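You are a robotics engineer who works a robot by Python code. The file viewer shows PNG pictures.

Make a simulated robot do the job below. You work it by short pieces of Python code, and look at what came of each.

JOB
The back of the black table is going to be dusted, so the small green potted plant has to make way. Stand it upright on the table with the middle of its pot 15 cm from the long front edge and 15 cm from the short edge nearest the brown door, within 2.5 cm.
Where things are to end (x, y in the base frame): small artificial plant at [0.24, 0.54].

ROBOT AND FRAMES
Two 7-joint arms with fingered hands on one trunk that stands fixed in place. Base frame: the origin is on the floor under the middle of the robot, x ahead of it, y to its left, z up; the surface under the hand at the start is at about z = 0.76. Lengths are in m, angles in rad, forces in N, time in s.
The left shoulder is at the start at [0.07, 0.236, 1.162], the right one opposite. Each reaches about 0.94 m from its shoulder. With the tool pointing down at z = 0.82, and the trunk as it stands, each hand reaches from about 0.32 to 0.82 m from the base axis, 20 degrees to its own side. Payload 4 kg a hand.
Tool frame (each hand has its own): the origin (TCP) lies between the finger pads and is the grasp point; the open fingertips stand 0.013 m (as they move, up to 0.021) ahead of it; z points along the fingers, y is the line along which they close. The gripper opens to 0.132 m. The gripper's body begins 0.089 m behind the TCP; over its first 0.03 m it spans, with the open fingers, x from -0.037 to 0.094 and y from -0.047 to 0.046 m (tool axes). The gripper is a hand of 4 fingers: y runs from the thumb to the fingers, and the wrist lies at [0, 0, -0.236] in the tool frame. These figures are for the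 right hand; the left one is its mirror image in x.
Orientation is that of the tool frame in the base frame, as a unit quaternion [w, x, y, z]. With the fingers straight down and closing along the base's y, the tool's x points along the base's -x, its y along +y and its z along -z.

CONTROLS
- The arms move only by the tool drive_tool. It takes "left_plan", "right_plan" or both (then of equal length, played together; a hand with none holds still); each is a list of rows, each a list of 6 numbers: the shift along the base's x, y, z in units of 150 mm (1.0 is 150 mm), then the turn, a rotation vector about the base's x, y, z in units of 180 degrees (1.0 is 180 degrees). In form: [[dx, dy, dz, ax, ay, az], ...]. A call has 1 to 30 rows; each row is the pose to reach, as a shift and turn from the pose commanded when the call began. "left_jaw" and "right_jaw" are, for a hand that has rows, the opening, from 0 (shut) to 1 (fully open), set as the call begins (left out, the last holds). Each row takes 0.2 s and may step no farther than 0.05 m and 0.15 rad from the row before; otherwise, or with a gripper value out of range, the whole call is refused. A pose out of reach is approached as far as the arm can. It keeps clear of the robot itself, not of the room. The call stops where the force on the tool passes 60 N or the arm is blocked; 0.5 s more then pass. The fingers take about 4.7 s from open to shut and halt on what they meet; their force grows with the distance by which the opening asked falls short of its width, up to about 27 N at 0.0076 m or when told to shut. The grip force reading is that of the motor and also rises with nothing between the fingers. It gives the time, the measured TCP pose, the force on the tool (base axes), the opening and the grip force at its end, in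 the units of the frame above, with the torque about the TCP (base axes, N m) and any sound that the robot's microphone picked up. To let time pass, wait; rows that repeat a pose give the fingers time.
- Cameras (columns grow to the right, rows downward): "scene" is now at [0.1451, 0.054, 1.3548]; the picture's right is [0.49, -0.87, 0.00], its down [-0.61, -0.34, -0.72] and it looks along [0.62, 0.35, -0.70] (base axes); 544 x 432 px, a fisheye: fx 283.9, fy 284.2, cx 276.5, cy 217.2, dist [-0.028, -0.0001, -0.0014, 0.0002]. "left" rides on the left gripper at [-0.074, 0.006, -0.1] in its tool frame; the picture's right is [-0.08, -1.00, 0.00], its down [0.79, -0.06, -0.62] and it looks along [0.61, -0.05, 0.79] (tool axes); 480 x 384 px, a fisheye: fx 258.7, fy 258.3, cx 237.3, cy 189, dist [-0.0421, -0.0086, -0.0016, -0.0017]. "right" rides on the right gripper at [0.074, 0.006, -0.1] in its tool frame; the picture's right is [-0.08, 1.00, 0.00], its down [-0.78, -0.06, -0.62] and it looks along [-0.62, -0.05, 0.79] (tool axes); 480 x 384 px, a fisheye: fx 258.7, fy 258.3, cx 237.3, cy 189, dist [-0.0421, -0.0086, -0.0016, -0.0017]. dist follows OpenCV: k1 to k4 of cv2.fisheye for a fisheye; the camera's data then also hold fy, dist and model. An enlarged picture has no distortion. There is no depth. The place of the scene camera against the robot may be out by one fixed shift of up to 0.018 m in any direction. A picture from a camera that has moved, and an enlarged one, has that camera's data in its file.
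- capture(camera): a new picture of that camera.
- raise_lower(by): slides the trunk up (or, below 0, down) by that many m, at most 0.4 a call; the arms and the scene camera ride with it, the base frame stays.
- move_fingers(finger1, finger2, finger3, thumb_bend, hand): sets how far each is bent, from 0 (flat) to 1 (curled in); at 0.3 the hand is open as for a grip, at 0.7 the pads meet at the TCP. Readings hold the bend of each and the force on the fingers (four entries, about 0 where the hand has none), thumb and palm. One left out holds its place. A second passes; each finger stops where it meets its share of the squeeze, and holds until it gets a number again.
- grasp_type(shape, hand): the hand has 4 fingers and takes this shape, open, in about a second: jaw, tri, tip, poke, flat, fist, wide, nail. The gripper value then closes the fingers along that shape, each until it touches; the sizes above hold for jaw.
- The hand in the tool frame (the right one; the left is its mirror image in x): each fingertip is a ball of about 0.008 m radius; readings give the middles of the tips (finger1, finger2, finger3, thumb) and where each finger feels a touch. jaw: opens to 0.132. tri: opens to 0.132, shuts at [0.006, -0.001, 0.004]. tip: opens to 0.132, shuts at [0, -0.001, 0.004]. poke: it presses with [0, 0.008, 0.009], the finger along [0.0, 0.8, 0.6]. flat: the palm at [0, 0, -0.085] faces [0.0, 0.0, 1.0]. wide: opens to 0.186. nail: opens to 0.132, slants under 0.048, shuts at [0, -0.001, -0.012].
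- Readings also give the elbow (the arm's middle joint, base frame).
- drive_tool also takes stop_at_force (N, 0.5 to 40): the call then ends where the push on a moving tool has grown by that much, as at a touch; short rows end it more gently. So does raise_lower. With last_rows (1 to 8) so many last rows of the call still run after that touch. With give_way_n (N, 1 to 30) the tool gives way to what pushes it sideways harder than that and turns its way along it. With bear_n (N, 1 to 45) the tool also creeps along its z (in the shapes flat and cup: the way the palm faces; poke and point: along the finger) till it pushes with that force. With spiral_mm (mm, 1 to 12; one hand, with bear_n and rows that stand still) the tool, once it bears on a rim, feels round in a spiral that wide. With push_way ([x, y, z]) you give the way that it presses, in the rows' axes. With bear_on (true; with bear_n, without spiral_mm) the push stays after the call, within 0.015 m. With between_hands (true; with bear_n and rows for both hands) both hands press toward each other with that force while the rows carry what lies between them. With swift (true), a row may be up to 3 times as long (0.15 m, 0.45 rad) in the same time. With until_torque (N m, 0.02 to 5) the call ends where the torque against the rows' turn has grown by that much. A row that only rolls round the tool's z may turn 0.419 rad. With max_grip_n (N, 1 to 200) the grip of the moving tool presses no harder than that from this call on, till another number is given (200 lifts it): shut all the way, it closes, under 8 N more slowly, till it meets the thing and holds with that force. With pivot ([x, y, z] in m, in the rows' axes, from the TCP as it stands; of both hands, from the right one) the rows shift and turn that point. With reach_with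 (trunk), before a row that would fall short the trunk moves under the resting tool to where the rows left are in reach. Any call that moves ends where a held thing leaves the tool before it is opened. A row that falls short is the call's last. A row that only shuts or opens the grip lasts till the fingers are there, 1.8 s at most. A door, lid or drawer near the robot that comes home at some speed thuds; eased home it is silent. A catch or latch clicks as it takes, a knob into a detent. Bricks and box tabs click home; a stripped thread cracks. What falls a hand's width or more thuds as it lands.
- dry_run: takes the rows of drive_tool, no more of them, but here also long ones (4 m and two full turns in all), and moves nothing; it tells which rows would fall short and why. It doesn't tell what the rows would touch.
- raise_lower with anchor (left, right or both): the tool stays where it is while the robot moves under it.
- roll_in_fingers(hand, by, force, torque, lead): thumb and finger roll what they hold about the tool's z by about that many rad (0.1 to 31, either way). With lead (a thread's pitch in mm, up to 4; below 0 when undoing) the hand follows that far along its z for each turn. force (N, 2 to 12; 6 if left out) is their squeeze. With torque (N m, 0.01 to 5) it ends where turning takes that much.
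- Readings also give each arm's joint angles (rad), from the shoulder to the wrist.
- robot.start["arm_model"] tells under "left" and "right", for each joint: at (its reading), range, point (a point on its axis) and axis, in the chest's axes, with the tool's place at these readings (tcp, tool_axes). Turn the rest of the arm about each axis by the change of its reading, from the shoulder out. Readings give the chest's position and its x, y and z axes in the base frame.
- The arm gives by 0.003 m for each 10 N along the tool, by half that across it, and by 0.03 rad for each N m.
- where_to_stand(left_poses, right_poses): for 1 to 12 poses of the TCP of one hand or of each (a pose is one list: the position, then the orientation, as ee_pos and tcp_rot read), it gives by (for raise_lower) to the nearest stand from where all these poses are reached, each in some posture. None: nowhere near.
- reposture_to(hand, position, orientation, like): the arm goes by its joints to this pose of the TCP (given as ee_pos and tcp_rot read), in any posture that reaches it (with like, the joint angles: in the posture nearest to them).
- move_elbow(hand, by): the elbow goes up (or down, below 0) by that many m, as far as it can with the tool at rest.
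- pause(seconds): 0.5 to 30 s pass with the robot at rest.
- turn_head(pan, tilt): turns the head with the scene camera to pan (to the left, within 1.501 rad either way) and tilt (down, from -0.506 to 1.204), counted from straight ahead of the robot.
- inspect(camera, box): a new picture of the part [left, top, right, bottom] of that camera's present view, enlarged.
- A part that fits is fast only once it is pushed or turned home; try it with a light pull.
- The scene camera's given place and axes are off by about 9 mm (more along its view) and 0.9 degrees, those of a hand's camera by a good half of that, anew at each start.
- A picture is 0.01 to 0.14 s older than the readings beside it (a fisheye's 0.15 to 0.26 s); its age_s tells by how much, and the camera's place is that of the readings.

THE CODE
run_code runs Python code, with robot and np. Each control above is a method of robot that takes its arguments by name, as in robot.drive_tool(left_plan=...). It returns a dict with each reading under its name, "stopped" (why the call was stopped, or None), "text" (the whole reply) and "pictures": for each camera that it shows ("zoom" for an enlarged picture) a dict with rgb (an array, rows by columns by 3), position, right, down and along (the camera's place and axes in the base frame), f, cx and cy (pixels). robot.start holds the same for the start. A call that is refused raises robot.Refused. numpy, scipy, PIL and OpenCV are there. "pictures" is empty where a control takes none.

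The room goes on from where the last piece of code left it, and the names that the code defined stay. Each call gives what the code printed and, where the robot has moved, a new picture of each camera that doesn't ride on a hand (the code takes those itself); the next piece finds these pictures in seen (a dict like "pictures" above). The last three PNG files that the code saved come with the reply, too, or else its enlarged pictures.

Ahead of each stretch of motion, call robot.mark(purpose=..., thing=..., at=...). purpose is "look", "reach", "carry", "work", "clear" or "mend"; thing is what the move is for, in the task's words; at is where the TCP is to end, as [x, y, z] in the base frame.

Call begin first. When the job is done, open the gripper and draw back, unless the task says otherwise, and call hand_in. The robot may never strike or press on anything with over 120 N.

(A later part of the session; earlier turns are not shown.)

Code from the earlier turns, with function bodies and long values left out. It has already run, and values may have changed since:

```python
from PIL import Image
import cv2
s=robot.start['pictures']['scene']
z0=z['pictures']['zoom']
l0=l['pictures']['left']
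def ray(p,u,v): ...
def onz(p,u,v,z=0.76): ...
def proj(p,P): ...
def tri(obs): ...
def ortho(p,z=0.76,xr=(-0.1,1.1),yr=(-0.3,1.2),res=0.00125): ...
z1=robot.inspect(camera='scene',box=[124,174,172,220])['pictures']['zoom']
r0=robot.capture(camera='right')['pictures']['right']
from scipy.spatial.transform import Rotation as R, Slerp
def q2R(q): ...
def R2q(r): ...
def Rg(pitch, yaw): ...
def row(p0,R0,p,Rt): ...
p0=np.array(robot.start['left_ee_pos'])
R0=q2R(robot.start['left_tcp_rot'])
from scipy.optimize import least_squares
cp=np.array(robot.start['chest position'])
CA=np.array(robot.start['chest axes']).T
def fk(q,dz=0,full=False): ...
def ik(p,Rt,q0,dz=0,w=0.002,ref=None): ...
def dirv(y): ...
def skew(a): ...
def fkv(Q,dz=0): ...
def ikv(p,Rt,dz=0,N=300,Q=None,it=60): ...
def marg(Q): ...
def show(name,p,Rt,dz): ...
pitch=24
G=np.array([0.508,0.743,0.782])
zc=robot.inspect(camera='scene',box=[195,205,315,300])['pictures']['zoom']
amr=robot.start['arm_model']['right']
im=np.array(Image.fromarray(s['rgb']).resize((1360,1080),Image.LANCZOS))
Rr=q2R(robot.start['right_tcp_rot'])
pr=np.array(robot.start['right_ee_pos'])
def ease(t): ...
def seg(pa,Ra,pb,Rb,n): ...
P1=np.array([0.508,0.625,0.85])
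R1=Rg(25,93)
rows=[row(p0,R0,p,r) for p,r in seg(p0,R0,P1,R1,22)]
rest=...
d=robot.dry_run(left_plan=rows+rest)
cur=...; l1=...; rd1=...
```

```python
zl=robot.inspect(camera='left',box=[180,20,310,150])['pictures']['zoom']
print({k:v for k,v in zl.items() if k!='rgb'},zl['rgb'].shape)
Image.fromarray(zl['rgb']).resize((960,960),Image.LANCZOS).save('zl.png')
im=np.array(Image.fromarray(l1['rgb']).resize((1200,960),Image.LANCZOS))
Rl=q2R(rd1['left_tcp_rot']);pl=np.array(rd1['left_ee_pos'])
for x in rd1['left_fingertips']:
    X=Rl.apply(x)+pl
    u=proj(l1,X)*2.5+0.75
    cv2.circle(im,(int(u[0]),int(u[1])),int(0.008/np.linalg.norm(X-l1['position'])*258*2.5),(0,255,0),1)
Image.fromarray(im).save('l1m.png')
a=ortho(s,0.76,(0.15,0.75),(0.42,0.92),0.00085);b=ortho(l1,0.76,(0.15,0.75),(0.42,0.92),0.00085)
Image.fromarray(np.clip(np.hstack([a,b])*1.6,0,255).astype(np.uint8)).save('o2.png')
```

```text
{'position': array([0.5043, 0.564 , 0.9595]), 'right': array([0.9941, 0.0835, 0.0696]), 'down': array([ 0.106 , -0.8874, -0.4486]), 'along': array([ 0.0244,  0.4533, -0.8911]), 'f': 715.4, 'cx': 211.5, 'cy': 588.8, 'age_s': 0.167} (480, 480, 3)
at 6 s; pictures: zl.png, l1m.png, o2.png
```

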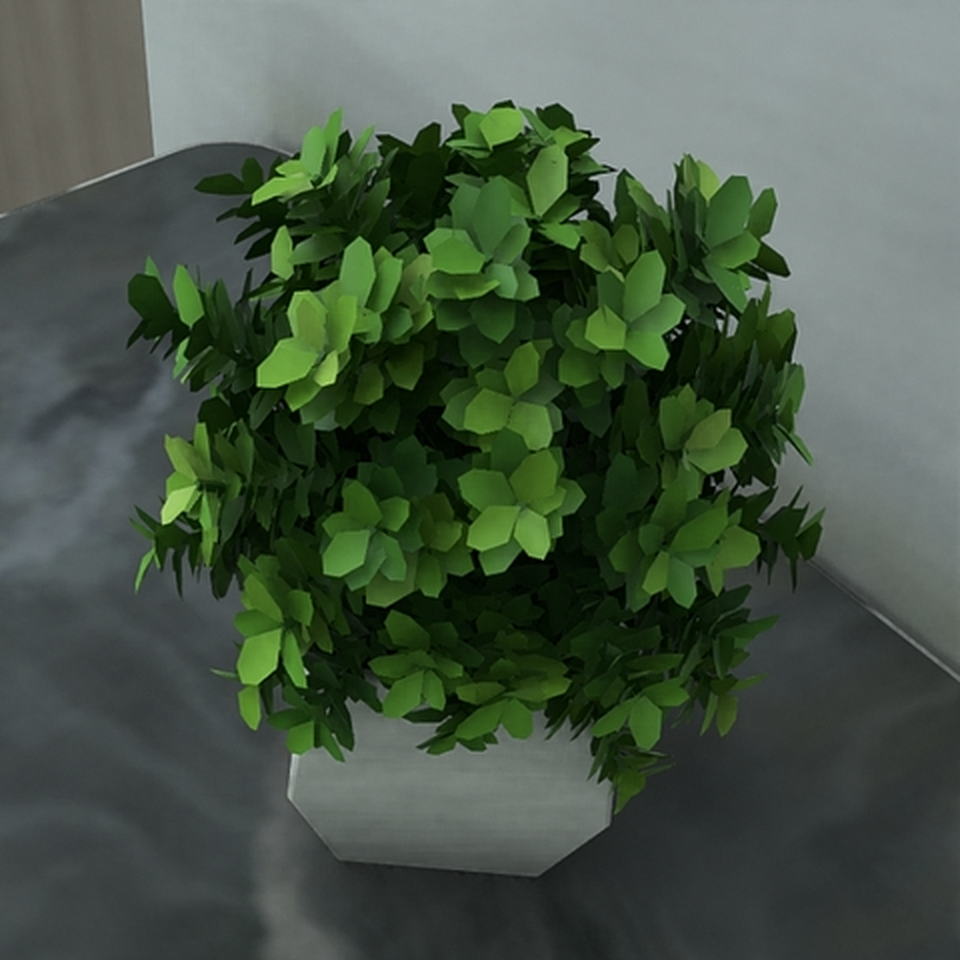

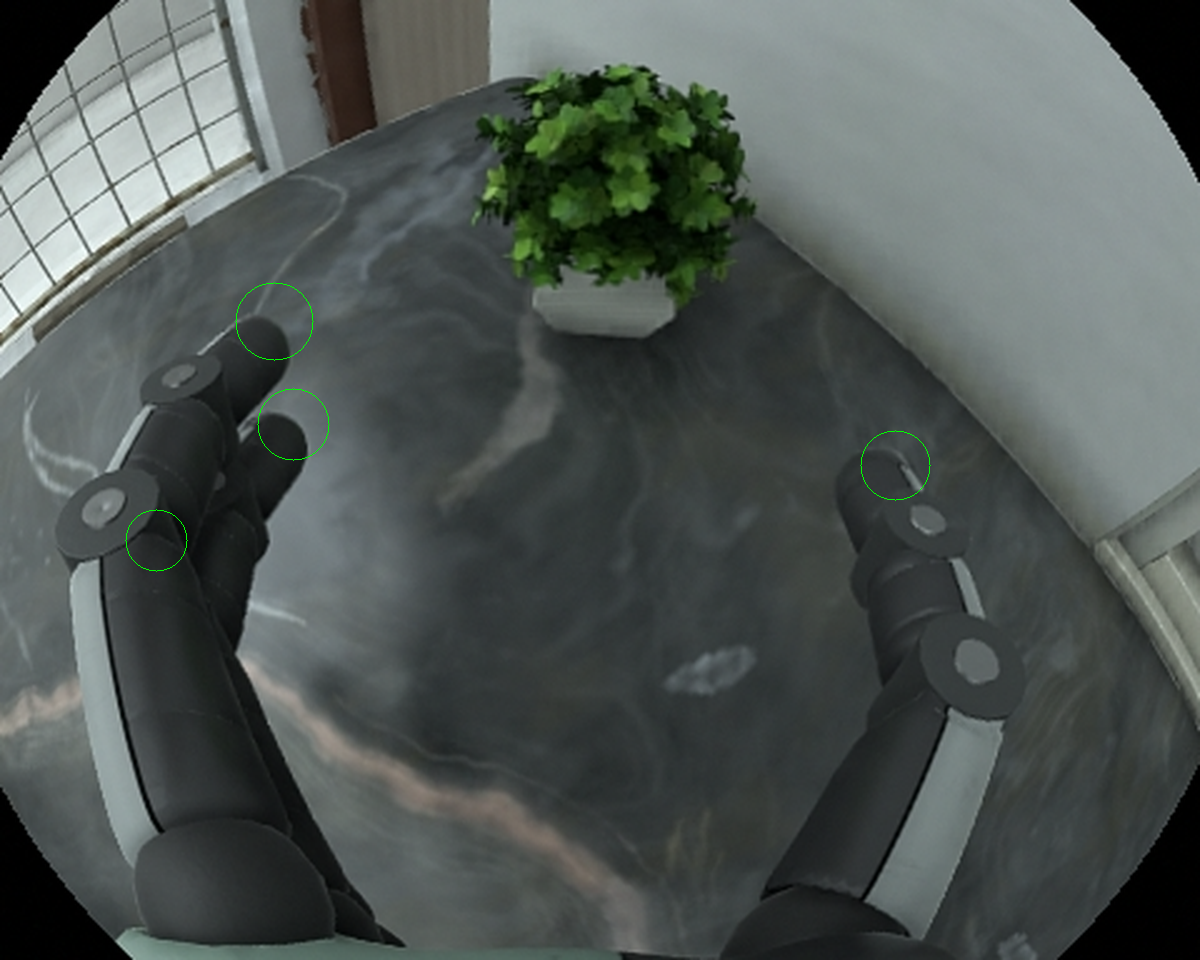

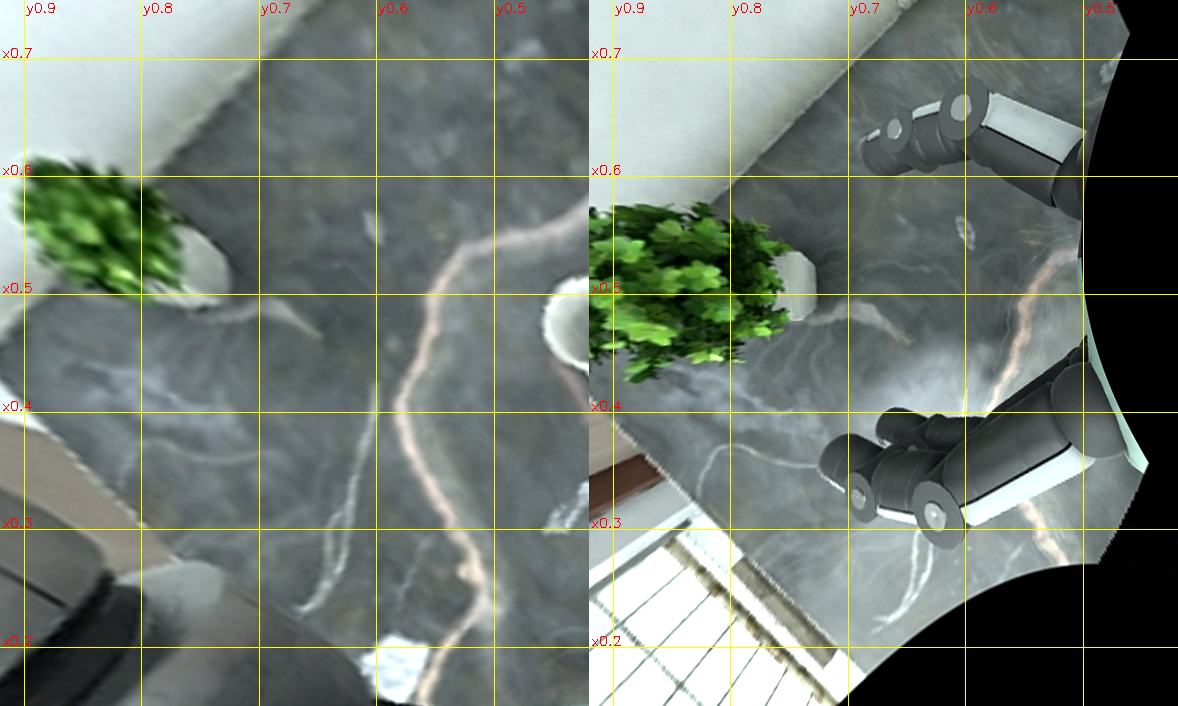

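```python
def patch(p,c,half,res=0.001,z=0.76):
    g=np.arange(-half,half+res/2,res)
    X,Y=np.meshgrid(c[0]+g,c[1]+g,indexing='ij')
    uv=proj(p,np.stack([X,Y,np.full_like(X,z)],-1)).astype(np.float32)
    im=cv2.remap(p['rgb'],uv[...,0],uv[...,1],cv2.INTER_CUBIC).astype(np.float32).mean(2)
    return cv2.GaussianBlur(im,(0,0),1.5)-cv2.GaussianBlur(im,(0,0),10)
def match(pa,pb,c,half=0.025,sr=0.025):
    A=patch(pa,c,half);B=patch(pb,c,half+sr)
    m=cv2.matchTemplate(B,A,cv2.TM_CCOEFF_NORMED);i,j=np.unravel_index(m.argmax(),m.shape)
    d=np.array([i,j])*0.001-sr
    return d,m.max(),proj(pa,[c[0],c[1],0.76]),proj(pb,[c[0]+d[0],c[1]+d[1],0.76])
obs=[]
for pa,pb,ka,kb,cs in [(l1,s,'l','s',[(0.553,0.6),(0.478,0.675),(0.51,0.54),(0.355,0.80),(0.24,0.65),(0.41,0.80),(0.275,0.635),(0.44,0.555),(0.62,0.73)]),
                 (l1,z0,'l','s',[(0.478,0.675),(0.355,0.80),(0.40,0.80),(0.44,0.73),(0.56,0.69)]),
                 (l1,zc,'l','s',[(0.553,0.6),(0.51,0.54)]),
                 (l0,s,'l','s',[(0.185,0.595),(0.31,0.445),(0.255,0.535),(0.24,0.66),(0.28,0.65),(0.41,0.175),(0.22,0.54)]),
                 (l1,l0,'l','l',[(0.24,0.65),(0.27,0.64)])]:
    for c in cs:
        d,sc,ua,ub=match(pa,pb,c,0.022)
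        print(ka,kb,c,d,round(float(sc),2))
        if sc>0.75 and np.abs(d).max()<0.024: obs.append((pa,ka,ua,pb,kb,ub))
obs+=[(zl,'l',np.array([339,860])/2,z1,'s',np.array([637,810])/2),(zl,'l',np.array([539,877])/2,z1,'s',np.array([757,712])/2)]
def corr(p,e):
    M=np.stack([p['right'],p['down'],p['along']],1);q=dict(p)
    q['position']=p['position']+M@e[:3];M2=M@R.from_rotvec(e[3:]).as_matrix()
    q['right'],q['down'],q['along']=M2.T;return q
tips_px=[(0,(253,352)),(1,(274,446)),(3,(872,484))]
def res(x,wt=1):
    E={'l':x[:6],'s':x[6:12]};z=x[12];r=[]
    for pa,ka,ua,pb,kb,ub in obs:
        r+=list((onz(corr(pa,E[ka]),*ua,z)-onz(corr(pb,E[kb]),*ub,z))[:2]/0.0015)
    for i,uv in tips_px:
        r+=list(wt*(proj(corr(l1,E['l']),Rl.apply(rd1['left_fingertips'][i])+pl)*2.5+0.75-uv)/8)
    return np.r_[r,x[:3]/0.0035,x[3:6]/0.006,x[6:9]/0.008,x[9:12]/0.011,(z-0.76)/0.006]
for wt in (0,1):
    f=least_squares(res,np.r_[np.zeros(12),0.76],args=(wt,),loss='soft_l1');xe=f.x
    print(wt,xe,np.sqrt(np.diag(np.linalg.inv(f.jac.T@f.jac)))[12],np.abs(f.fun).max())
    zlc=corr(zl,xe[:6]);z1c=corr(z1,xe[6:12])
    a=onz(zlc,339/2,860/2,xe[12]);b=onz(zlc,539/2,877/2,xe[12]);print('bottom',a,b,np.degrees(np.arctan2(*(b-a)[1::-1])),np.linalg.norm(b-a))
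    print('scene',[onz(z1c,u/2,v/2,xe[12]) for u,v in [(637,810),(757,712),(517,762)]])
    print('bulge',tri([(zlc,611/2,822/2),(z1c,775/2,622/2)]),tri([(zlc,287/2,795/2),(z1c,600/2,764/2)]))
    print('low leaf',tri([(zlc,628/2,790/2),(z1c,772/2,570/2)]),tri([(zlc,300/2,740/2),(z1c,612/2,670/2)]),tri([(zlc,250/2,710/2),(z1c,550/2,708/2)]))
```

```text
l s (0.553, 0.6) [0.004 0.002] 0.94
l s (0.478, 0.675) [ 0.003 -0.001] 0.96
l s (0.51, 0.54) [0.006 0.002] 0.96
l s (0.355, 0.8) [ 0.004 -0.008] 0.86
l s (0.24, 0.65) [ 0.008 -0.003] 0.83
l s (0.41, 0.8) [ 0.003 -0.006] 0.94
l s (0.275, 0.635) [ 0.006 -0.002] 0.76
l s (0.44, 0.555) [0.005 0.002] 0.74
l s (0.62, 0.73) [0.001 0.   ] 0.63
l s (0.478, 0.675) [ 0.003 -0.004] 0.97
l s (0.355, 0.8) [ 0.003 -0.012] 0.82
l s (0.4, 0.8) [ 0.002 -0.01 ] 0.96
l s (0.44, 0.73) [ 0.002 -0.007] 0.87
l s (0.56, 0.69) [ 0.001 -0.004] 0.82
l s (0.553, 0.6) [ 0.008 -0.017] 0.4
l s (0.51, 0.54) [ 0.018 -0.01 ] 0.64
l s (0.185, 0.595) [ 0.008 -0.015] 0.94
l s (0.31, 0.445) [ 0.009 -0.008] 0.91
l s (0.255, 0.535) [ 0.008 -0.012] 0.96
l s (0.24, 0.66) [ 0.006 -0.017] 0.94
l s (0.28, 0.65) [ 0.006 -0.016] 0.91
l s (0.41, 0.175) [ 0.014 -0.004] 0.87
l s (0.22, 0.54) [ 0.008 -0.013] 0.98
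l l (0.24, 0.65) [0.003 0.013] 0.87
l l (0.27, 0.64) [0.002 0.013] 0.89
0 [ 0.0032 -0.0062  0.0012  0.0005  0.0052  0.0038 -0.0006  0.0101 -0.0027
  0.0098 -0.0043  0.0225  0.7642] 0.0043644838164460225 2.0427397313486453
bottom [0.4941 0.7307 0.7642] [0.529  0.7317 0.7642] 1.7291184791433631 0.03492484556823558
scene [array([0.4933, 0.7303, 0.7642]), array([0.5285, 0.7316, 0.7642]), array([0.4921, 0.766 , 0.7642])]
bulge (array([0.5379, 0.727 , 0.7851]), [np.float64(0.000256481820463311), np.float64(0.000256481820463276)]) (array([0.4864, 0.7235, 0.7865]), [np.float64(0.0006003560302386272), np.float64(0.0006003560302385069)])
low leaf (array([0.5368, 0.7174, 0.8038]), [np.float64(0.00037171170219909037), np.float64(0.0003717117021988407)]) (array([0.4901, 0.709 , 0.815 ]), [np.float64(4.1278527057764586e-05), np.float64(4.1278527057714265e-05)]) (array([0.4813, 0.7217, 0.8063]), [np.float64(9.962104361496206e-06), np.float64(9.962104361259486e-06)])
1 [ 0.0045 -0.0047 -0.0005  0.0008  0.0048  0.0048  0.0018  0.0099 -0.0068
  0.0098 -0.0031  0.0231  0.7645] 0.0028458578217671663 2.0956885506714618
bottom [0.4954 0.7294 0.7645] [0.5304 0.7304 0.7645] 1.6540085142507919 0.035048971995580575
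scene [array([0.4946, 0.7291, 0.7645]), array([0.5299, 0.7303, 0.7645]), array([0.4933, 0.7648, 0.7645])]
bulge (array([0.5393, 0.7256, 0.7855]), [np.float64(0.00023322053405767164), np.float64(0.00023322053405777114)]) (array([0.4876, 0.7222, 0.7868]), [np.float64(0.0005780276042233234), np.float64(0.0005780276042232854)])
low leaf (array([0.5382, 0.7161, 0.8042]), [np.float64(0.0004099668412798758), np.float64(0.0004099668412799769)]) (array([0.4913, 0.7077, 0.8154]), [np.float64(8.228044312733527e-05), np.float64(8.228044312732274e-05)]) (array([0.4825, 0.7205, 0.8067]), [np.float64(2.2706484377734966e-05), np.float64(2.2706484377890657e-05)])
at 6 s; pictures: none, as the robot has not moved
```

```python
def Rg2(pitch,yaw,roll=2):
    return R.from_euler('z',yaw,degrees=True)*R.from_euler('x',roll,degrees=True)*Rg(pitch,0)
G=np.array([0.511,0.741,0.785]);RG=Rg2(34,91.7)
print([ (RG.apply(x)+G).round(4) for x in rd1['left_fingertips']])
pc,Rc=cur
n=10;path=[]
C=np.array([0.511,0.68,0.80]);rv=(RG*Rc.inv()).as_rotvec()
for t in np.arange(1,n+1)/n:
    u=ease(t);path.append(((1-u)**2*pc+2*u*(1-u)*C+u*u*G,R.from_rotvec(rv*u)*Rc))
rows=[row(pc,Rc,p,r) for p,r in path]
oks=[]
for y2 in (-10,3,12):
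    rest=[row(pc,Rc,G+[-0.01,-0.01,0.045],RG),row(pc,Rc,[0.235,0.54,0.81],Rg2(34,y2)),row(pc,Rc,[0.235,0.54,0.78],Rg2(34,y2)),row(pc,Rc,[0.15,0.54,0.85],Rg2(34,y2))]
    d=robot.dry_run(left_plan=rows+rest);print(y2,d['text']);oks.append(d['text'].startswith('every row'))
if oks[1]:
    robot.mark(purpose='reach',thing='small green potted plant',at=G.tolist())
    r=robot.drive_tool(left_plan=rows)
    print(r['text'].split('right_ee_pos')[0],r['stopped'])
    cur=(G,RG);rd2=r
    l2=robot.capture(camera='left')['pictures']['left']
    Image.fromarray(l2['rgb']).resize((1200,960),Image.LANCZOS).save('l2.png')
    z2=robot.inspect(camera='scene',box=[116,165,196,235])['pictures']['zoom']
    Image.fromarray(z2['rgb']).resize((1088,1088),Image.LANCZOS).save('z2.png')
```

```text
[array([0.447 , 0.7566, 0.8039]), array([0.4466, 0.7432, 0.7837]), array([0.4092, 0.7152, 0.7757]), array([0.5765, 0.7465, 0.7799])]
-10 left hand would fall short: row 12, 13, 14 (row 12: joint 6 at its end (1 is at the shoulder); short by 0.082 m and 0.454 rad; another posture of the arm reaches the last pose; with reach_with the robot looks for a place from which the rows are in reach)
left fingertips at the last pose, as now bent (base frame): [[0.177, 0.597, 0.869], [0.164, 0.6, 0.85], [0.145, 0.643, 0.842], [0.141, 0.472, 0.846]]
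3 left hand would fall short: row 12, 13, 14 (row 12: joint 6 at its end (1 is at the shoulder); short by 0.06 m and 0.279 rad; another posture of the arm reaches the last pose; with reach_with the robot looks for a place from which the rows are in reach)
left fingertips at the last pose, as now bent (base frame): [[0.163, 0.602, 0.869], [0.15, 0.602, 0.85], [0.121, 0.639, 0.842], [0.156, 0.472, 0.846]]
12 left hand would fall short: row 12, 13, 14 (row 12: joint 6 at its end (1 is at the shoulder); short by 0.041 m and 0.175 rad; another posture of the arm reaches the last pose; with reach_with the robot looks for a place from which the rows are in reach)
left fingertips at the last pose, as now bent (base frame): [[0.153, 0.603, 0.869], [0.14, 0.601, 0.85], [0.106, 0.633, 0.842], [0.166, 0.474, 0.846]]
at 6 s; pictures: scene
```

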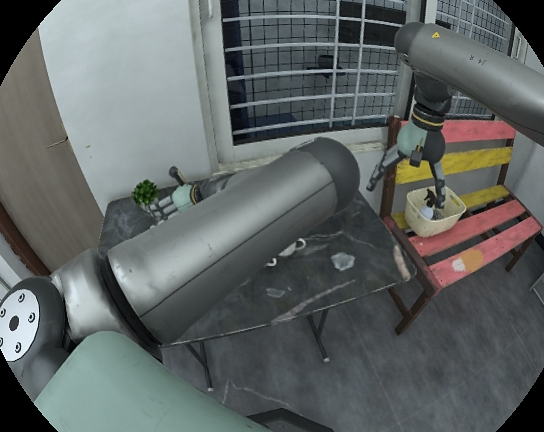

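```python
def approach(RG):
    rv=(RG*Rc.inv()).as_rotvec();out=[]
    for t in np.arange(1,n+1)/n:
        u=ease(t);out.append(row(pc,Rc,(1-u)**2*pc+2*u*(1-u)*C+u*u*G,R.from_rotvec(rv*u)*Rc))
    return out
for pt in (26,30,34,38):
  RG=Rg2(pt,91.7)
  for y2 in (3,25,35,45,55,70):
    T=np.array([0.24,0.54,0.782])-0.007*dirv(y2)
    rest=[row(pc,Rc,G+[-0.01,-0.01,0.045],RG),row(pc,Rc,T+[0,0,0.03],Rg2(pt,y2)),row(pc,Rc,T,Rg2(pt,y2)),row(pc,Rc,T-0.04*dirv(y2)+[0,0,0.03],Rg2(pt,y2)),row(pc,Rc,T-0.07*dirv(y2)+[0,0,0.10],Rg2(pt+15,y2))]
    d=robot.dry_run(left_plan=approach(RG)+rest);print(pt,y2,d['text'].split('\n')[0][:140])
```

```text
26 3 every row is in reach
26 25 left hand would fall short: row 12, 13, 14, 15 (row 12: the arm would meet the robot's body; short by 0.098 m and 0.349 rad; the last pose i
26 35 left hand would fall short: row 12, 13, 14, 15 (row 12: the arm would meet the robot's body; short by 0.078 m and 0.227 rad; the last pose i
26 45 left hand would fall short: row 12, 13, 14, 15 (row 12: the arm would meet the robot's body; short by 0.057 m and 0.14 rad; the last pose is
26 55 left hand would fall short: row 12, 13, 14, 15 (row 12: the arm would meet the robot's body; short by 0.057 m and 0.105 rad; the last pose i
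26 70 left hand would fall short: row 12, 13, 14, 15 (row 12: joint 2, 3 at its end (1 is at the shoulder); short by 0.075 m and 0.087 rad; the la
30 3 left hand would fall short: row 12, 13, 14, 15 (row 12: joint 6 at its end (1 is at the shoulder); short by 0.068 m and 0.314 rad; another p
30 25 left hand would fall short: row 12, 13, 14, 15 (row 12: the arm would meet the robot's body; short by 0.098 m and 0.349 rad; the last pose i
30 35 left hand would fall short: row 12, 13, 14, 15 (row 12: the arm would meet the robot's body; short by 0.078 m and 0.227 rad; the last pose i
30 45 left hand would fall short: row 12, 13, 14, 15 (row 12: the arm would meet the robot's body; short by 0.059 m and 0.157 rad; the last pose i
30 55 left hand would fall short: row 12, 13, 14, 15 (row 12: joint 3, 4, 5 at its end (1 is at the shoulder); short by 0.022 m and 0.035 rad; the
30 70 left hand would fall short: row 12, 13, 14, 15 (row 12: joint 2, 3 at its end (1 is at the shoulder); short by 0.059 m and 0.07 rad; the las
34 3 left hand would fall short: row 12, 13, 14, 15 (row 12: joint 6 at its end (1 is at the shoulder); short by 0.061 m and 0.279 rad; another p
34 25 left hand would fall short: row 12, 13, 14, 15 (row 12: joint 6 at its end (1 is at the shoulder); short by 0.012 m and 0.035 rad; the last 
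34 35 left hand would fall short: row 12, 13, 14, 15 (row 12: the arm would meet the robot's body; short by 0.078 m and 0.227 rad; the last pose i
34 45 left hand would fall short: row 12, 13, 14, 15 (row 12: the arm would meet the robot's body; short by 0.052 m and 0.14 rad; the last pose is
34 55 left hand would fall short: row 12, 13, 14, 15 (row 12: joint 3, 4 at its end (1 is at the shoulder); short by 0.036 m and 0.07 rad; the las
34 70 left hand would fall short: row 12, 13, 14, 15 (row 12: joint 2, 3, 4 at its end (1 is at the shoulder); short by 0.037 m and 0.035 rad; the
38 3 left hand would fall short: row 12, 13, 14, 15 (row 12: joint 6 at its end (1 is at the shoulder); short by 0.058 m and 0.262 rad; another p
38 25 left hand would fall short: row 12, 14, 15 (row 12: joint 6 at its end (1 is at the shoulder); short by 0.005 m and 0.017 rad; the last pose
38 35 left hand would fall short: row 12, 14, 15 (row 12: joint 3, 4 at its end (1 is at the shoulder); short by 0.013 m and 0.035 rad; the last p
38 45 left hand would fall short: row 12, 13, 14, 15 (row 12: the arm can't take that pose from this posture; short by 0.066 m and 0.175 rad; the 
38 55 left hand would fall short: row 12, 13, 14, 15 (row 12: joint 3, 4 at its end (1 is at the shoulder); short by 0.044 m and 0.087 rad; the la
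38 70 left hand would fall short: row 12, 13, 14, 15 (row 12: joint 3, 4 at its end (1 is at the shoulder); short by 0.032 m and 0.035 rad; the la
at 6 s; pictures: scene
```

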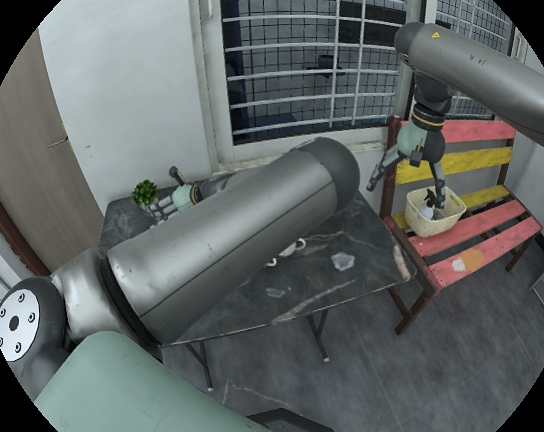

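```python
for pt in (26,30,34):
  RG=Rg2(pt,91.7)
  for via,vy in (([0.40,0.68,0.83],30),([0.38,0.67,0.83],45),([0.33,0.66,0.83],45),([0.30,0.65,0.83],55),([0.30,0.62,0.83],20)):
    out=[]
    for y2 in (-5,3,12,20):
        T=np.array([0.24,0.54,0.782])-0.007*dirv(y2)
        rest=[row(pc,Rc,G+[-0.01,-0.01,0.04],RG),row(pc,Rc,via,Rg2(pt,vy)),row(pc,Rc,T+[0,0,0.03],Rg2(pt,y2)),row(pc,Rc,T,Rg2(pt,y2)),row(pc,Rc,T-0.05*dirv(y2)+[0,0,0.03],Rg2(pt,y2)),row(pc,Rc,T-0.09*dirv(y2)+[0,0,0.10],Rg2(pt,y2))]
        d=robot.dry_run(left_plan=approach(RG)+rest);t=d['text'].split('\n')[0]
        out.append('OK' if t.startswith('every') else t[28:75])
    print(pt,via,vy,out)
```

```text
26 [0.4, 0.68, 0.83] 30 ['row 13, 14, 15, 16 (row 13: joint 6 at its end ', 'row 13, 14, 15, 16 (row 13: joint 6 at its end ', 'row 13, 14, 15, 16 (row 13: joint 6 at its end ', 'row 13, 14, 15, 16 (row 13: joint 6 at its end ']
26 [0.38, 0.67, 0.83] 45 ['row 13, 14, 15, 16 (row 13: joint 6 at its end ', 'row 13, 14, 15, 16 (row 13: joint 6 at its end ', 'row 13, 14, 15, 16 (row 13: joint 6 at its end ', 'row 13, 14, 15, 16 (row 13: joint 6 at its end ']
26 [0.33, 0.66, 0.83] 45 ['OK', 'OK', 'OK', 'row 13, 14, 15, 16 (row 13: the arm would meet ']
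26 [0.3, 0.65, 0.83] 55 ['OK', 'OK', 'OK', 'row 13, 14, 15, 16 (row 13: the arm would meet ']
26 [0.3, 0.62, 0.83] 20 ['row 13, 14, 15, 16 (row 13: joint 6 at its end ', 'row 13, 14, 15, 16 (row 13: joint 6 at its end ', 'row 13, 14, 15, 16 (row 13: joint 6 at its end ', 'row 13, 14, 15, 16 (row 13: joint 6 at its end ']
30 [0.4, 0.68, 0.83] 30 ['row 13, 14, 15, 16 (row 13: joint 6 at its end ', 'row 13, 14, 15, 16 (row 13: joint 6 at its end ', 'row 13, 14, 15, 16 (row 13: joint 6 at its end ', 'row 13, 14, 15, 16 (row 13: joint 6 at its end ']
30 [0.38, 0.67, 0.83] 45 ['row 13, 14, 15, 16 (row 13: joint 6 at its end ', 'row 13, 14, 15, 16 (row 13: joint 6 at its end ', 'row 13, 14, 15, 16 (row 13: joint 6 at its end ', 'row 13, 14, 15, 16 (row 13: joint 6 at its end ']
30 [0.33, 0.66, 0.83] 45 ['row 13, 14, 15, 16 (row 13: joint 6 at its end ', 'row 13, 14, 15, 16 (row 13: joint 6 at its end ', 'row 13, 14, 15, 16 (row 13: joint 6 at its end ', 'row 13, 14, 15, 16 (row 13: joint 6 at its end ']
30 [0.3, 0.65, 0.83] 55 ['OK', "row 13 (row 13: the arm can't take that pose fr", "row 13 (row 13: the arm can't take that pose fr", 'row 14, 15, 16 (row 14: the arm would meet the ']
30 [0.3, 0.62, 0.83] 20 ['row 13, 14, 15, 16 (row 13: joint 6 at its end ', 'row 13, 14, 15, 16 (row 13: joint 6 at its end ', 'row 13, 14, 15, 16 (row 13: joint 6 at its end ', 'row 13, 14, 15, 16 (row 13: joint 6 at its end ']
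34 [0.4, 0.68, 0.83] 30 ['row 13, 14, 15, 16 (row 13: joint 6 at its end ', 'row 13, 14, 15, 16 (row 13: joint 6 at its end ', 'row 13, 14, 15, 16 (row 13: joint 6 at its end ', 'row 13, 14, 15, 16 (row 13: joint 6 at its end ']
34 [0.38, 0.67, 0.83] 45 ['row 13, 14, 15, 16 (row 13: joint 6 at its end ', 'row 13, 14, 15, 16 (row 13: joint 6 at its end ', 'row 13, 14, 15, 16 (row 13: joint 6 at its end ', 'row 13, 14, 15, 16 (row 13: joint 6 at its end ']
34 [0.33, 0.66, 0.83] 45 ['row 13, 14, 15, 16 (row 13: joint 6 at its end ', 'row 13, 14, 15, 16 (row 13: joint 6 at its end ', 'row 13, 14, 15, 16 (row 13: joint 6 at its end ', 'row 13, 14, 15, 16 (row 13: joint 6 at its end ']
34 [0.3, 0.65, 0.83] 55 ['row 13, 14, 15, 16 (row 13: joint 6 at its end ', 'row 13, 14, 15, 16 (row 13: joint 6 at its end ', 'row 13, 14, 15, 16 (row 13: joint 6 at its end ', 'row 13, 14, 15, 16 (row 13: joint 6 at its end ']
34 [0.3, 0.62, 0.83] 20 ['row 13, 14, 15, 16 (row 13: joint 6 at its end ', 'row 13, 14, 15, 16 (row 13: joint 6 at its end ', 'row 13, 14, 15, 16 (row 13: joint 6 at its end ', 'row 13, 14, 15, 16 (row 13: joint 6 at its end ']
at 6 s; pictures: scene
```

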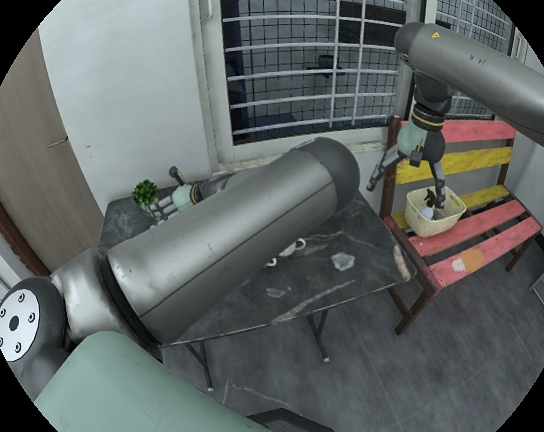

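```python
for pt in (28,31,34):
  RG=Rg2(pt,91.7)
  for via,vy in (([0.28,0.66,0.82],62),([0.25,0.65,0.82],58),([0.30,0.68,0.82],78),([0.26,0.63,0.82],48),([0.33,0.65,0.82],70)):
    out=[]
    for y2 in (-5,3,12):
        T=np.array([0.24,0.54,0.782])-0.007*dirv(y2)
        rest=[row(pc,Rc,G+[-0.01,-0.01,0.035],RG),row(pc,Rc,via,Rg2(pt,vy)),row(pc,Rc,T+[0,0,0.03],Rg2(pt,y2)),row(pc,Rc,T,Rg2(pt,y2)),row(pc,Rc,T-0.05*dirv(y2)+[0,0,0.03],Rg2(pt,y2)),row(pc,Rc,T-0.09*dirv(y2)+[0,0,0.10],Rg2(pt,y2))]
        d=robot.dry_run(left_plan=approach(RG)+rest);t=d['text'].split('\n')[0]
        out.append('OK' if t.startswith('every') else t[28:75])
    print(pt,via,vy,out)
```

```text
28 [0.28, 0.66, 0.82] 62 ['OK', 'OK', 'row 13, 14, 15, 16 (row 13: the arm would meet ']
28 [0.25, 0.65, 0.82] 58 ['OK', 'OK', 'OK']
28 [0.3, 0.68, 0.82] 78 ['OK', 'row 13, 14, 15, 16 (row 13: the arm would meet ', 'row 13, 14, 15, 16 (row 13: the arm would meet ']
28 [0.26, 0.63, 0.82] 48 ['OK', 'OK', 'OK']
28 [0.33, 0.65, 0.82] 70 ['row 13, 14, 15, 16 (row 13: the arm would meet ', 'row 13, 14, 15, 16 (row 13: the arm would meet ', 'row 13, 14, 15, 16 (row 13: the arm would meet ']
31 [0.28, 0.66, 0.82] 62 ['OK', 'OK', 'OK']
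31 [0.25, 0.65, 0.82] 58 ['OK', 'OK', 'OK']
31 [0.3, 0.68, 0.82] 78 ['OK', 'OK', 'row 13, 14, 15, 16 (row 13: the arm would meet ']
31 [0.26, 0.63, 0.82] 48 ['OK', 'OK', 'OK']
31 [0.33, 0.65, 0.82] 70 ["row 13 (row 13: the arm would meet the robot's ", 'row 13, 14, 15, 16 (row 13: the arm would meet ', 'row 13, 14, 15, 16 (row 13: the arm would meet ']
34 [0.28, 0.66, 0.82] 62 ['row 13, 14, 15, 16 (row 13: joint 6 at its end ', 'row 13, 14, 15, 16 (row 13: joint 6 at its end ', 'row 13, 14, 15, 16 (row 13: joint 6 at its end ']
34 [0.25, 0.65, 0.82] 58 ['row 13, 14, 15, 16 (row 13: joint 6 at its end ', 'row 13, 14, 15, 16 (row 13: joint 6 at its end ', 'row 13, 14, 15, 16 (row 13: joint 6 at its end ']
34 [0.3, 0.68, 0.82] 78 ['row 13, 14, 15, 16 (row 13: joint 6 at its end ', 'row 13, 14, 15, 16 (row 13: joint 6 at its end ', 'row 13, 14, 15, 16 (row 13: joint 6 at its end ']
34 [0.26, 0.63, 0.82] 48 ['row 13, 14, 15, 16 (row 13: joint 6 at its end ', 'row 13, 14, 15, 16 (row 13: joint 6 at its end ', 'row 13, 14, 15, 16 (row 13: joint 6 at its end ']
34 [0.33, 0.65, 0.82] 70 ['row 13, 14, 15, 16 (row 13: joint 6 at its end ', 'row 13, 14, 15, 16 (row 13: joint 6 at its end ', 'row 13, 14, 15, 16 (row 13: joint 6 at its end ']
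at 6 s; pictures: scene
```

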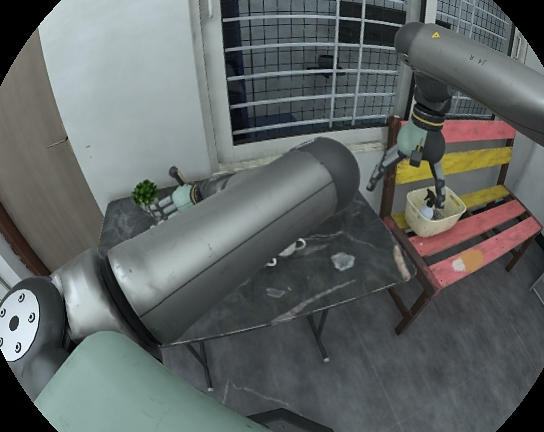

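```python
PT_=29;ROLL=2.5
G=np.array([0.511,0.741,0.785]);RG=Rg2(PT_,91,ROLL)
print([(RG.apply(x)+G).round(4) for x in rd1['left_fingertips']])
robot.mark(purpose='reach',thing='small green potted plant',at=G.tolist())
r=robot.drive_tool(left_plan=approach(RG))
print(r['text'].split('right_ee_pos')[0],r['stopped'])
cur=(G,RG);rd2=r
l2=robot.capture(camera='left')['pictures']['left']
Image.fromarray(l2['rgb']).resize((1200,960),Image.LANCZOS).save('l2.png')
z2=robot.inspect(camera='scene',box=[116,165,196,235])['pictures']['zoom']
Image.fromarray(z2['rgb']).resize((1088,1088),Image.LANCZOS).save('z2.png')
```

```text
[array([0.4475, 0.7559, 0.8059]), array([0.4467, 0.7443, 0.7847]), array([0.4087, 0.7176, 0.7747]), array([0.5766, 0.7459, 0.7796])]
time_s: 8.7
left_ee_pos: [0.5099, 0.7389, 0.7839]
left_tcp_rot: [0.341, -0.608, 0.611, 0.376]
left_ft_force: [-0.1, -0.7, -0.2]
left_ft_torque: [0.01, 0.0, 0.0]
left_grip_width: 0.1125
left_finger_force: 0.1
left_shape: tri
left_bend: [0.36, 0.36, 0.01, 0.37]
left_finger forces: [0.0, 0.0, 0.0, 0.0, 0.0, 0.0]
left_fingertips: [[-0.0236, 0.0641, 0.0052], [0.0006, 0.0642, 0.0054], [0.0234, 0.1021, -0.0117], [0.0004, -0.0658, 0.0045]]
left_joint angles: [1.447, -0.037, 2.164, 1.332, -0.091, 0.246, 0.08]
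left_elbow: [0.4102, 0.2486, 1.1015]
 None
at 9 s; pictures: scene, l2.png, z2.png
```

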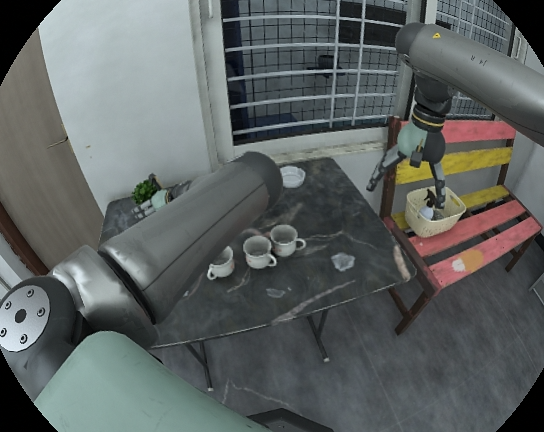

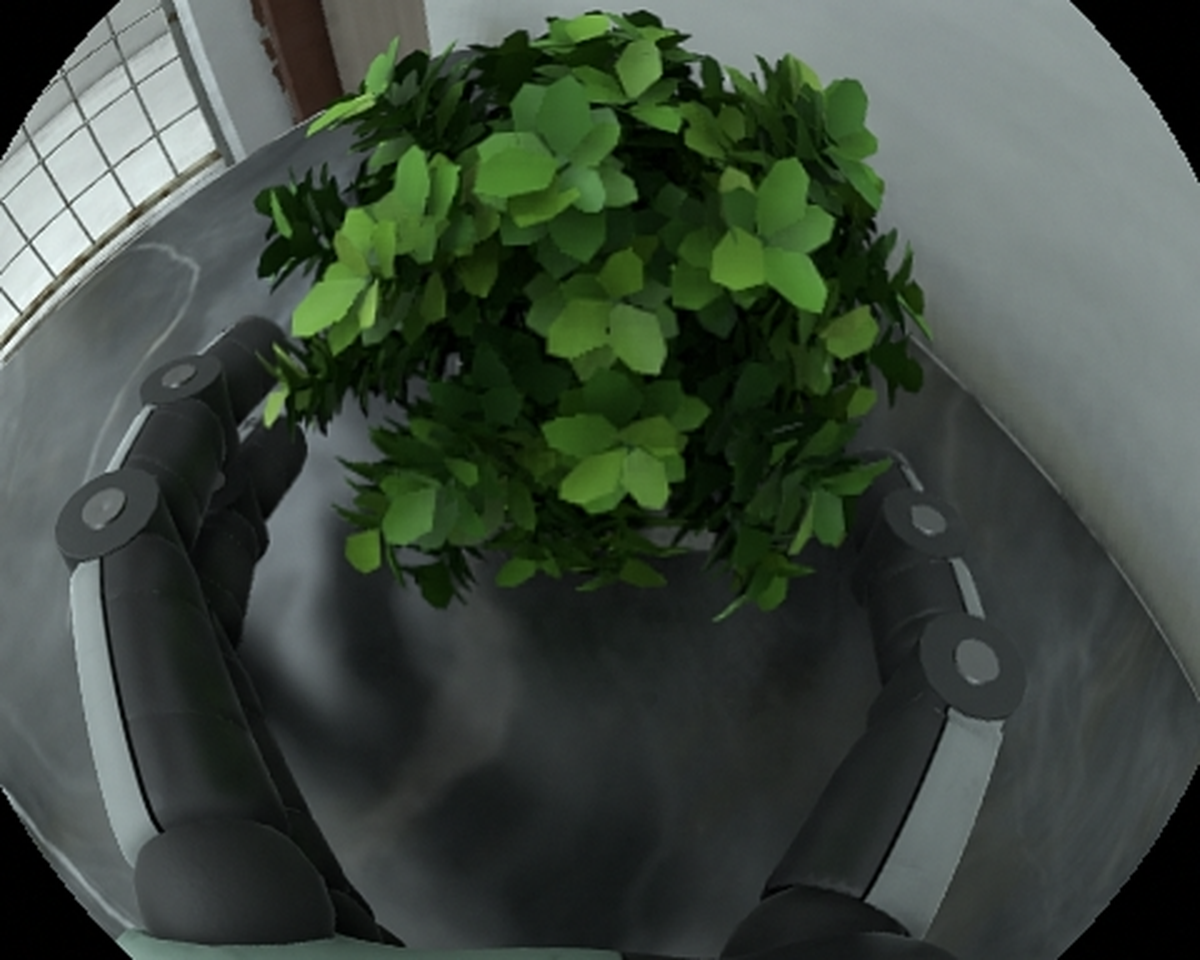

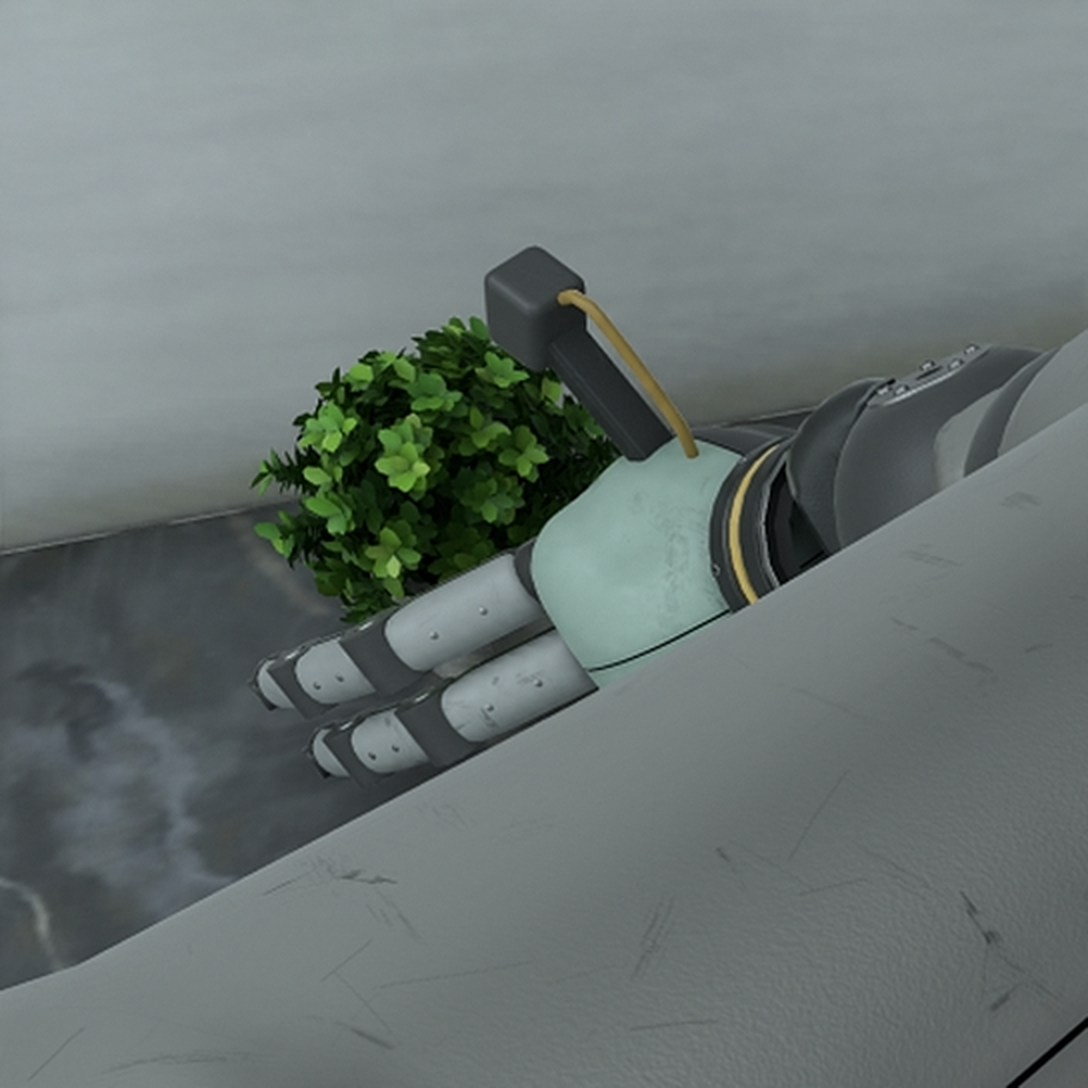

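```python
l2c=corr(l2,xe[:6]);l1c=corr(l1,xe[:6])
im=np.array(Image.fromarray(l2['rgb']).resize((1200,960),Image.LANCZOS))
im=np.clip(255*(im/255.)**0.7,0,255).astype(np.uint8)
PC=np.array([0.512,0.748])
def drawpot(im,cam,PC,zt,yaw,k):
    for hw,h,col in ((0.0175,0,(255,0,0)),(0.0255,0.022,(255,255,0)),(0.019,0.044,(0,255,255))):
        P=[np.r_[PC,zt+h]+R.from_euler('z',yaw,degrees=True).apply([a*hw,b*hw,0]) for a,b in ((1,1),(1,-1),(-1,-1),(-1,1))]
        cv2.polylines(im,[(proj(cam,np.array(P))*k+(k-1)/2).round().astype(np.int32)],True,col,1)
drawpot(im,l2c,PC,0.7645,1.7,2.5)
Image.fromarray(im).save('l2m.png')
print(tri([(l1c,345/2.5,196/2.5),(l2c,197/2.5,268/2.5)]),tri([(l1c,548/2.5,432/2.5),(l2c,487/2.5,720/2.5)]))
for c in [(0.478,0.68),(0.36,0.80),(0.355,0.77),(0.56,0.70)]:
    print(c,match(l1c,l2c,c,0.018,0.012)[:2])
```

```text
(array([0.3719, 0.8228, 0.7544]), [np.float64(6.702175674434461e-06), np.float64(6.702175674327088e-06)]) (array([0.4954, 0.6921, 0.7502]), [np.float64(0.0013369235512346977), np.float64(0.0013369235512346413)])
(0.478, 0.68) (array([0.004, 0.002]), np.float32(0.7857943))
(0.36, 0.8) (array([ 0.004, -0.002]), np.float32(0.8745423))
(0.355, 0.77) (array([0.008, 0.008]), np.float32(0.609272))
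(0.56, 0.7) (array([-0.012,  0.004]), np.float32(0.25694418))
at 9 s; pictures: l2m.png
```

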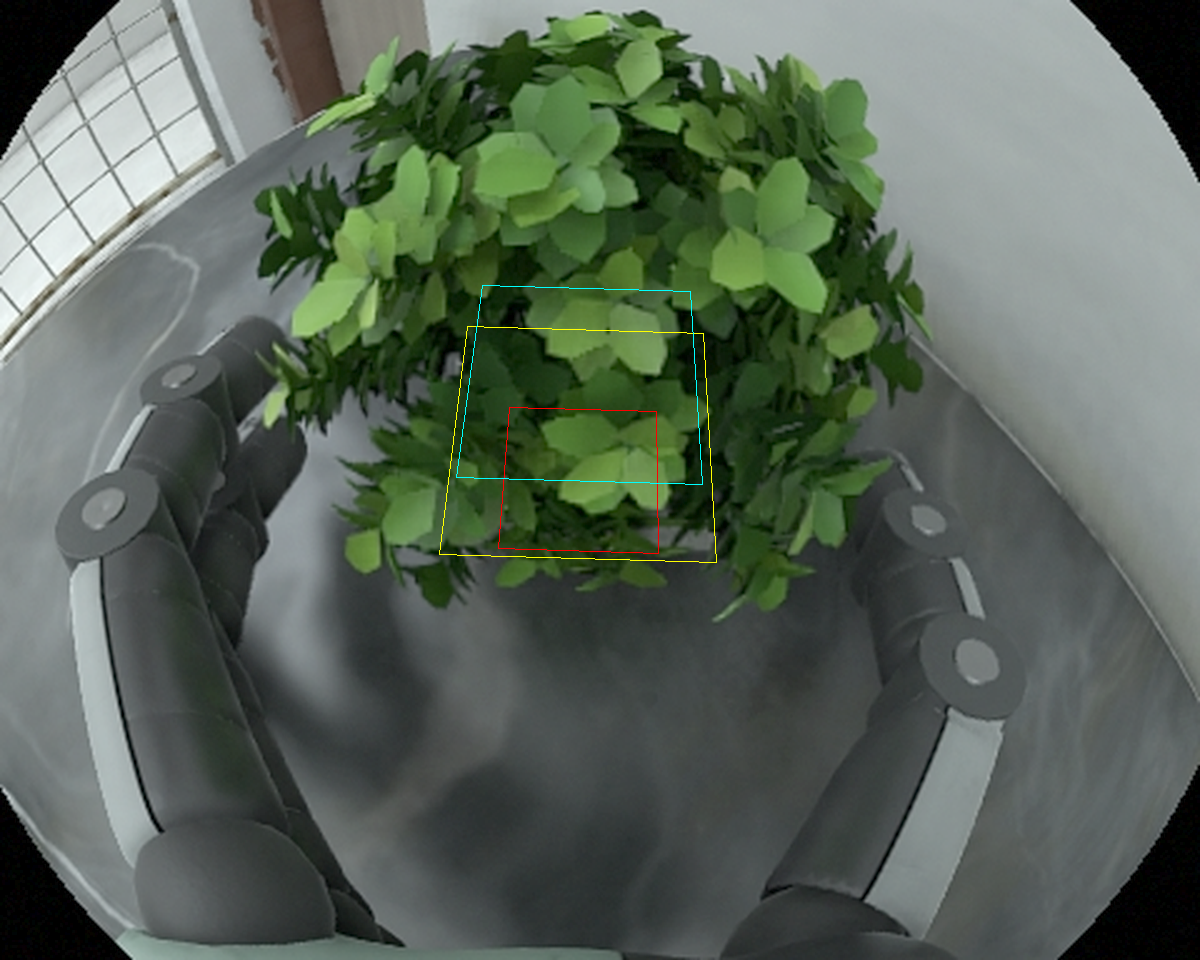

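```python
def g(im): return np.clip(255*(im/255.)**0.6,0,255).astype(np.uint8)
a=ortho(l1c,0.76,(0.28,0.75),(0.6,0.96),0.0006);b=ortho(l2c,0.76,(0.28,0.75),(0.6,0.96),0.0006)
Image.fromarray(g(np.hstack([a,b]))).save('o2.png')
zlc=corr(zl,xe[:6]);z1c=corr(z1,xe[6:12])
for a,b,c in [((521,508),(622,448),(625,462)),((513,403),(610,308),(570,430)),((627,322),(762,245),(592,352)),((322,352),(370,278),(463,470)),((372,530),(437,490),(585,522)),((300,740),(432,585),(612,670)),((250,710),(365,550),(550,708))]:
    A=(zlc,(a[0]-.5)/2,(a[1]-.5)/2);B=(l2c,(b[0]-.75)/2.5,(b[1]-.75)/2.5);Cc=(z1c,(c[0]-.5)/2,(c[1]-.5)/2)
    print([ (X.round(4),round(e[0],4)) for X,e in (tri([A,B]),tri([A,Cc]))])
```

```text
[(array([0.5168, 0.7159, 0.8486]), np.float64(0.0002)), (array([0.5166, 0.7154, 0.849 ]), np.float64(0.0001))]
[(array([0.5148, 0.7271, 0.8539]), np.float64(0.0004)), (array([0.5144, 0.7258, 0.8549]), np.float64(0.0001))]
[(array([0.5254, 0.7237, 0.8671]), np.float64(0.0)), (array([0.5258, 0.7261, 0.8663]), np.float64(0.0006))]
[(array([0.492 , 0.7298, 0.8549]), np.float64(0.0007)), (array([0.4918, 0.7282, 0.8582]), np.float64(0.0013))]
[(array([0.5   , 0.7121, 0.8459]), np.float64(0.0006)), (array([0.4996, 0.7089, 0.8484]), np.float64(0.0004))]
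[(array([0.4919, 0.7107, 0.8117]), np.float64(0.001)), (array([0.4913, 0.7076, 0.8156]), np.float64(0.0001))]
[(array([0.4832, 0.714 , 0.8137]), np.float64(0.0005)), (array([0.4825, 0.7204, 0.8069]), np.float64(0.0001))]
at 9 s; pictures: o2.png
```

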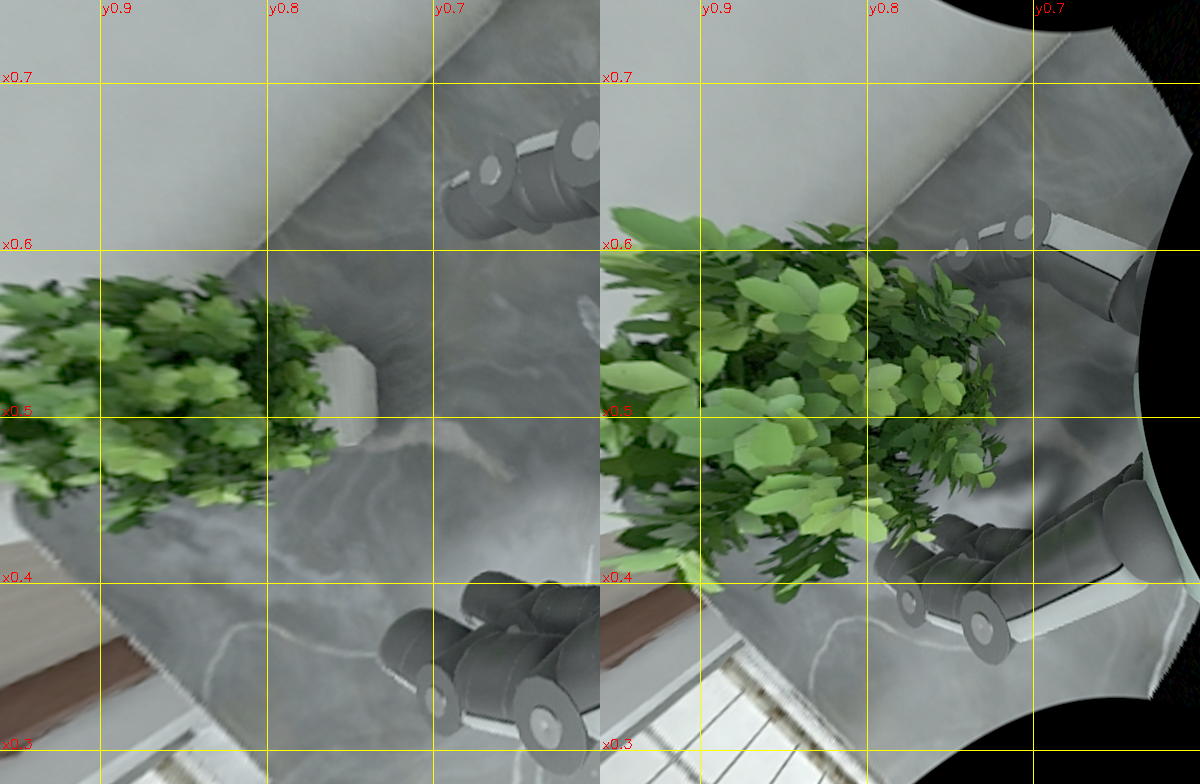

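```python
G2=G+[0.001,0.003,0]
robot.mark(purpose='reach',thing='small green potted plant',at=G2.tolist())
rw=row(*cur,G2,RG)
r=robot.drive_tool(left_plan=[rw]*11,left_jaw=0.0,max_grip_n=10)
cur=(G2,RG);rd3=r
print(r['text'].split('right_ee_pos')[0],r['stopped'])
print([ (k,v) for k,v in r.items() if k not in robot.start])
l3=robot.capture(camera='left')['pictures']['left']
Image.fromarray(l3['rgb']).resize((1200,960),Image.LANCZOS).save('l3.png')
z3=robot.inspect(camera='scene',box=[116,165,196,235])['pictures']['zoom']
Image.fromarray(z3['rgb']).resize((1088,1088),Image.LANCZOS).save('z3.png')
```

```text
time_s: 11.3
left_ee_pos: [0.5114, 0.742, 0.786]
left_tcp_rot: [0.342, -0.607, 0.611, 0.375]
left_ft_force: [-0.5, -0.5, 0.3]
left_mean force: [-0.3, 0.04, -0.1]
left_ft_torque: [-0.03, -0.01, 0.03]
left_grip_width: 0.0612
left_finger_force: 0.0
left_shape: tri
left_bend: [0.53, 0.55, 0.01, 0.49]
left_finger forces: [0.4, 0.0, 0.0, 0.1, 0.3, 0.0]
left_fingertips: [[-0.0235, 0.0361, 0.0052], [-0.0003, 0.0327, 0.0051], [0.0234, 0.1021, -0.0117], [0.0001, -0.045, 0.0032]]
left_touch: [[-0.0231, 0.0329, -0.0021], -, -, -]
left_joint angles: [1.445, -0.028, 2.161, 1.321, -0.087, 0.248, 0.079]
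left_elbow: [0.4129, 0.2519, 1.1049]
 None
[('left_mean force', [-0.3, 0.04, -0.1]), ('left_touch', [[-0.0231, 0.0329, -0.0021], None, None, None]), ('right_mean force', [0.05, 0.1, 0.05]), ("left joints allow a turn about the tool's z of", [6.283, -3.142])]
at 11 s; pictures: scene, l3.png, z3.png
```

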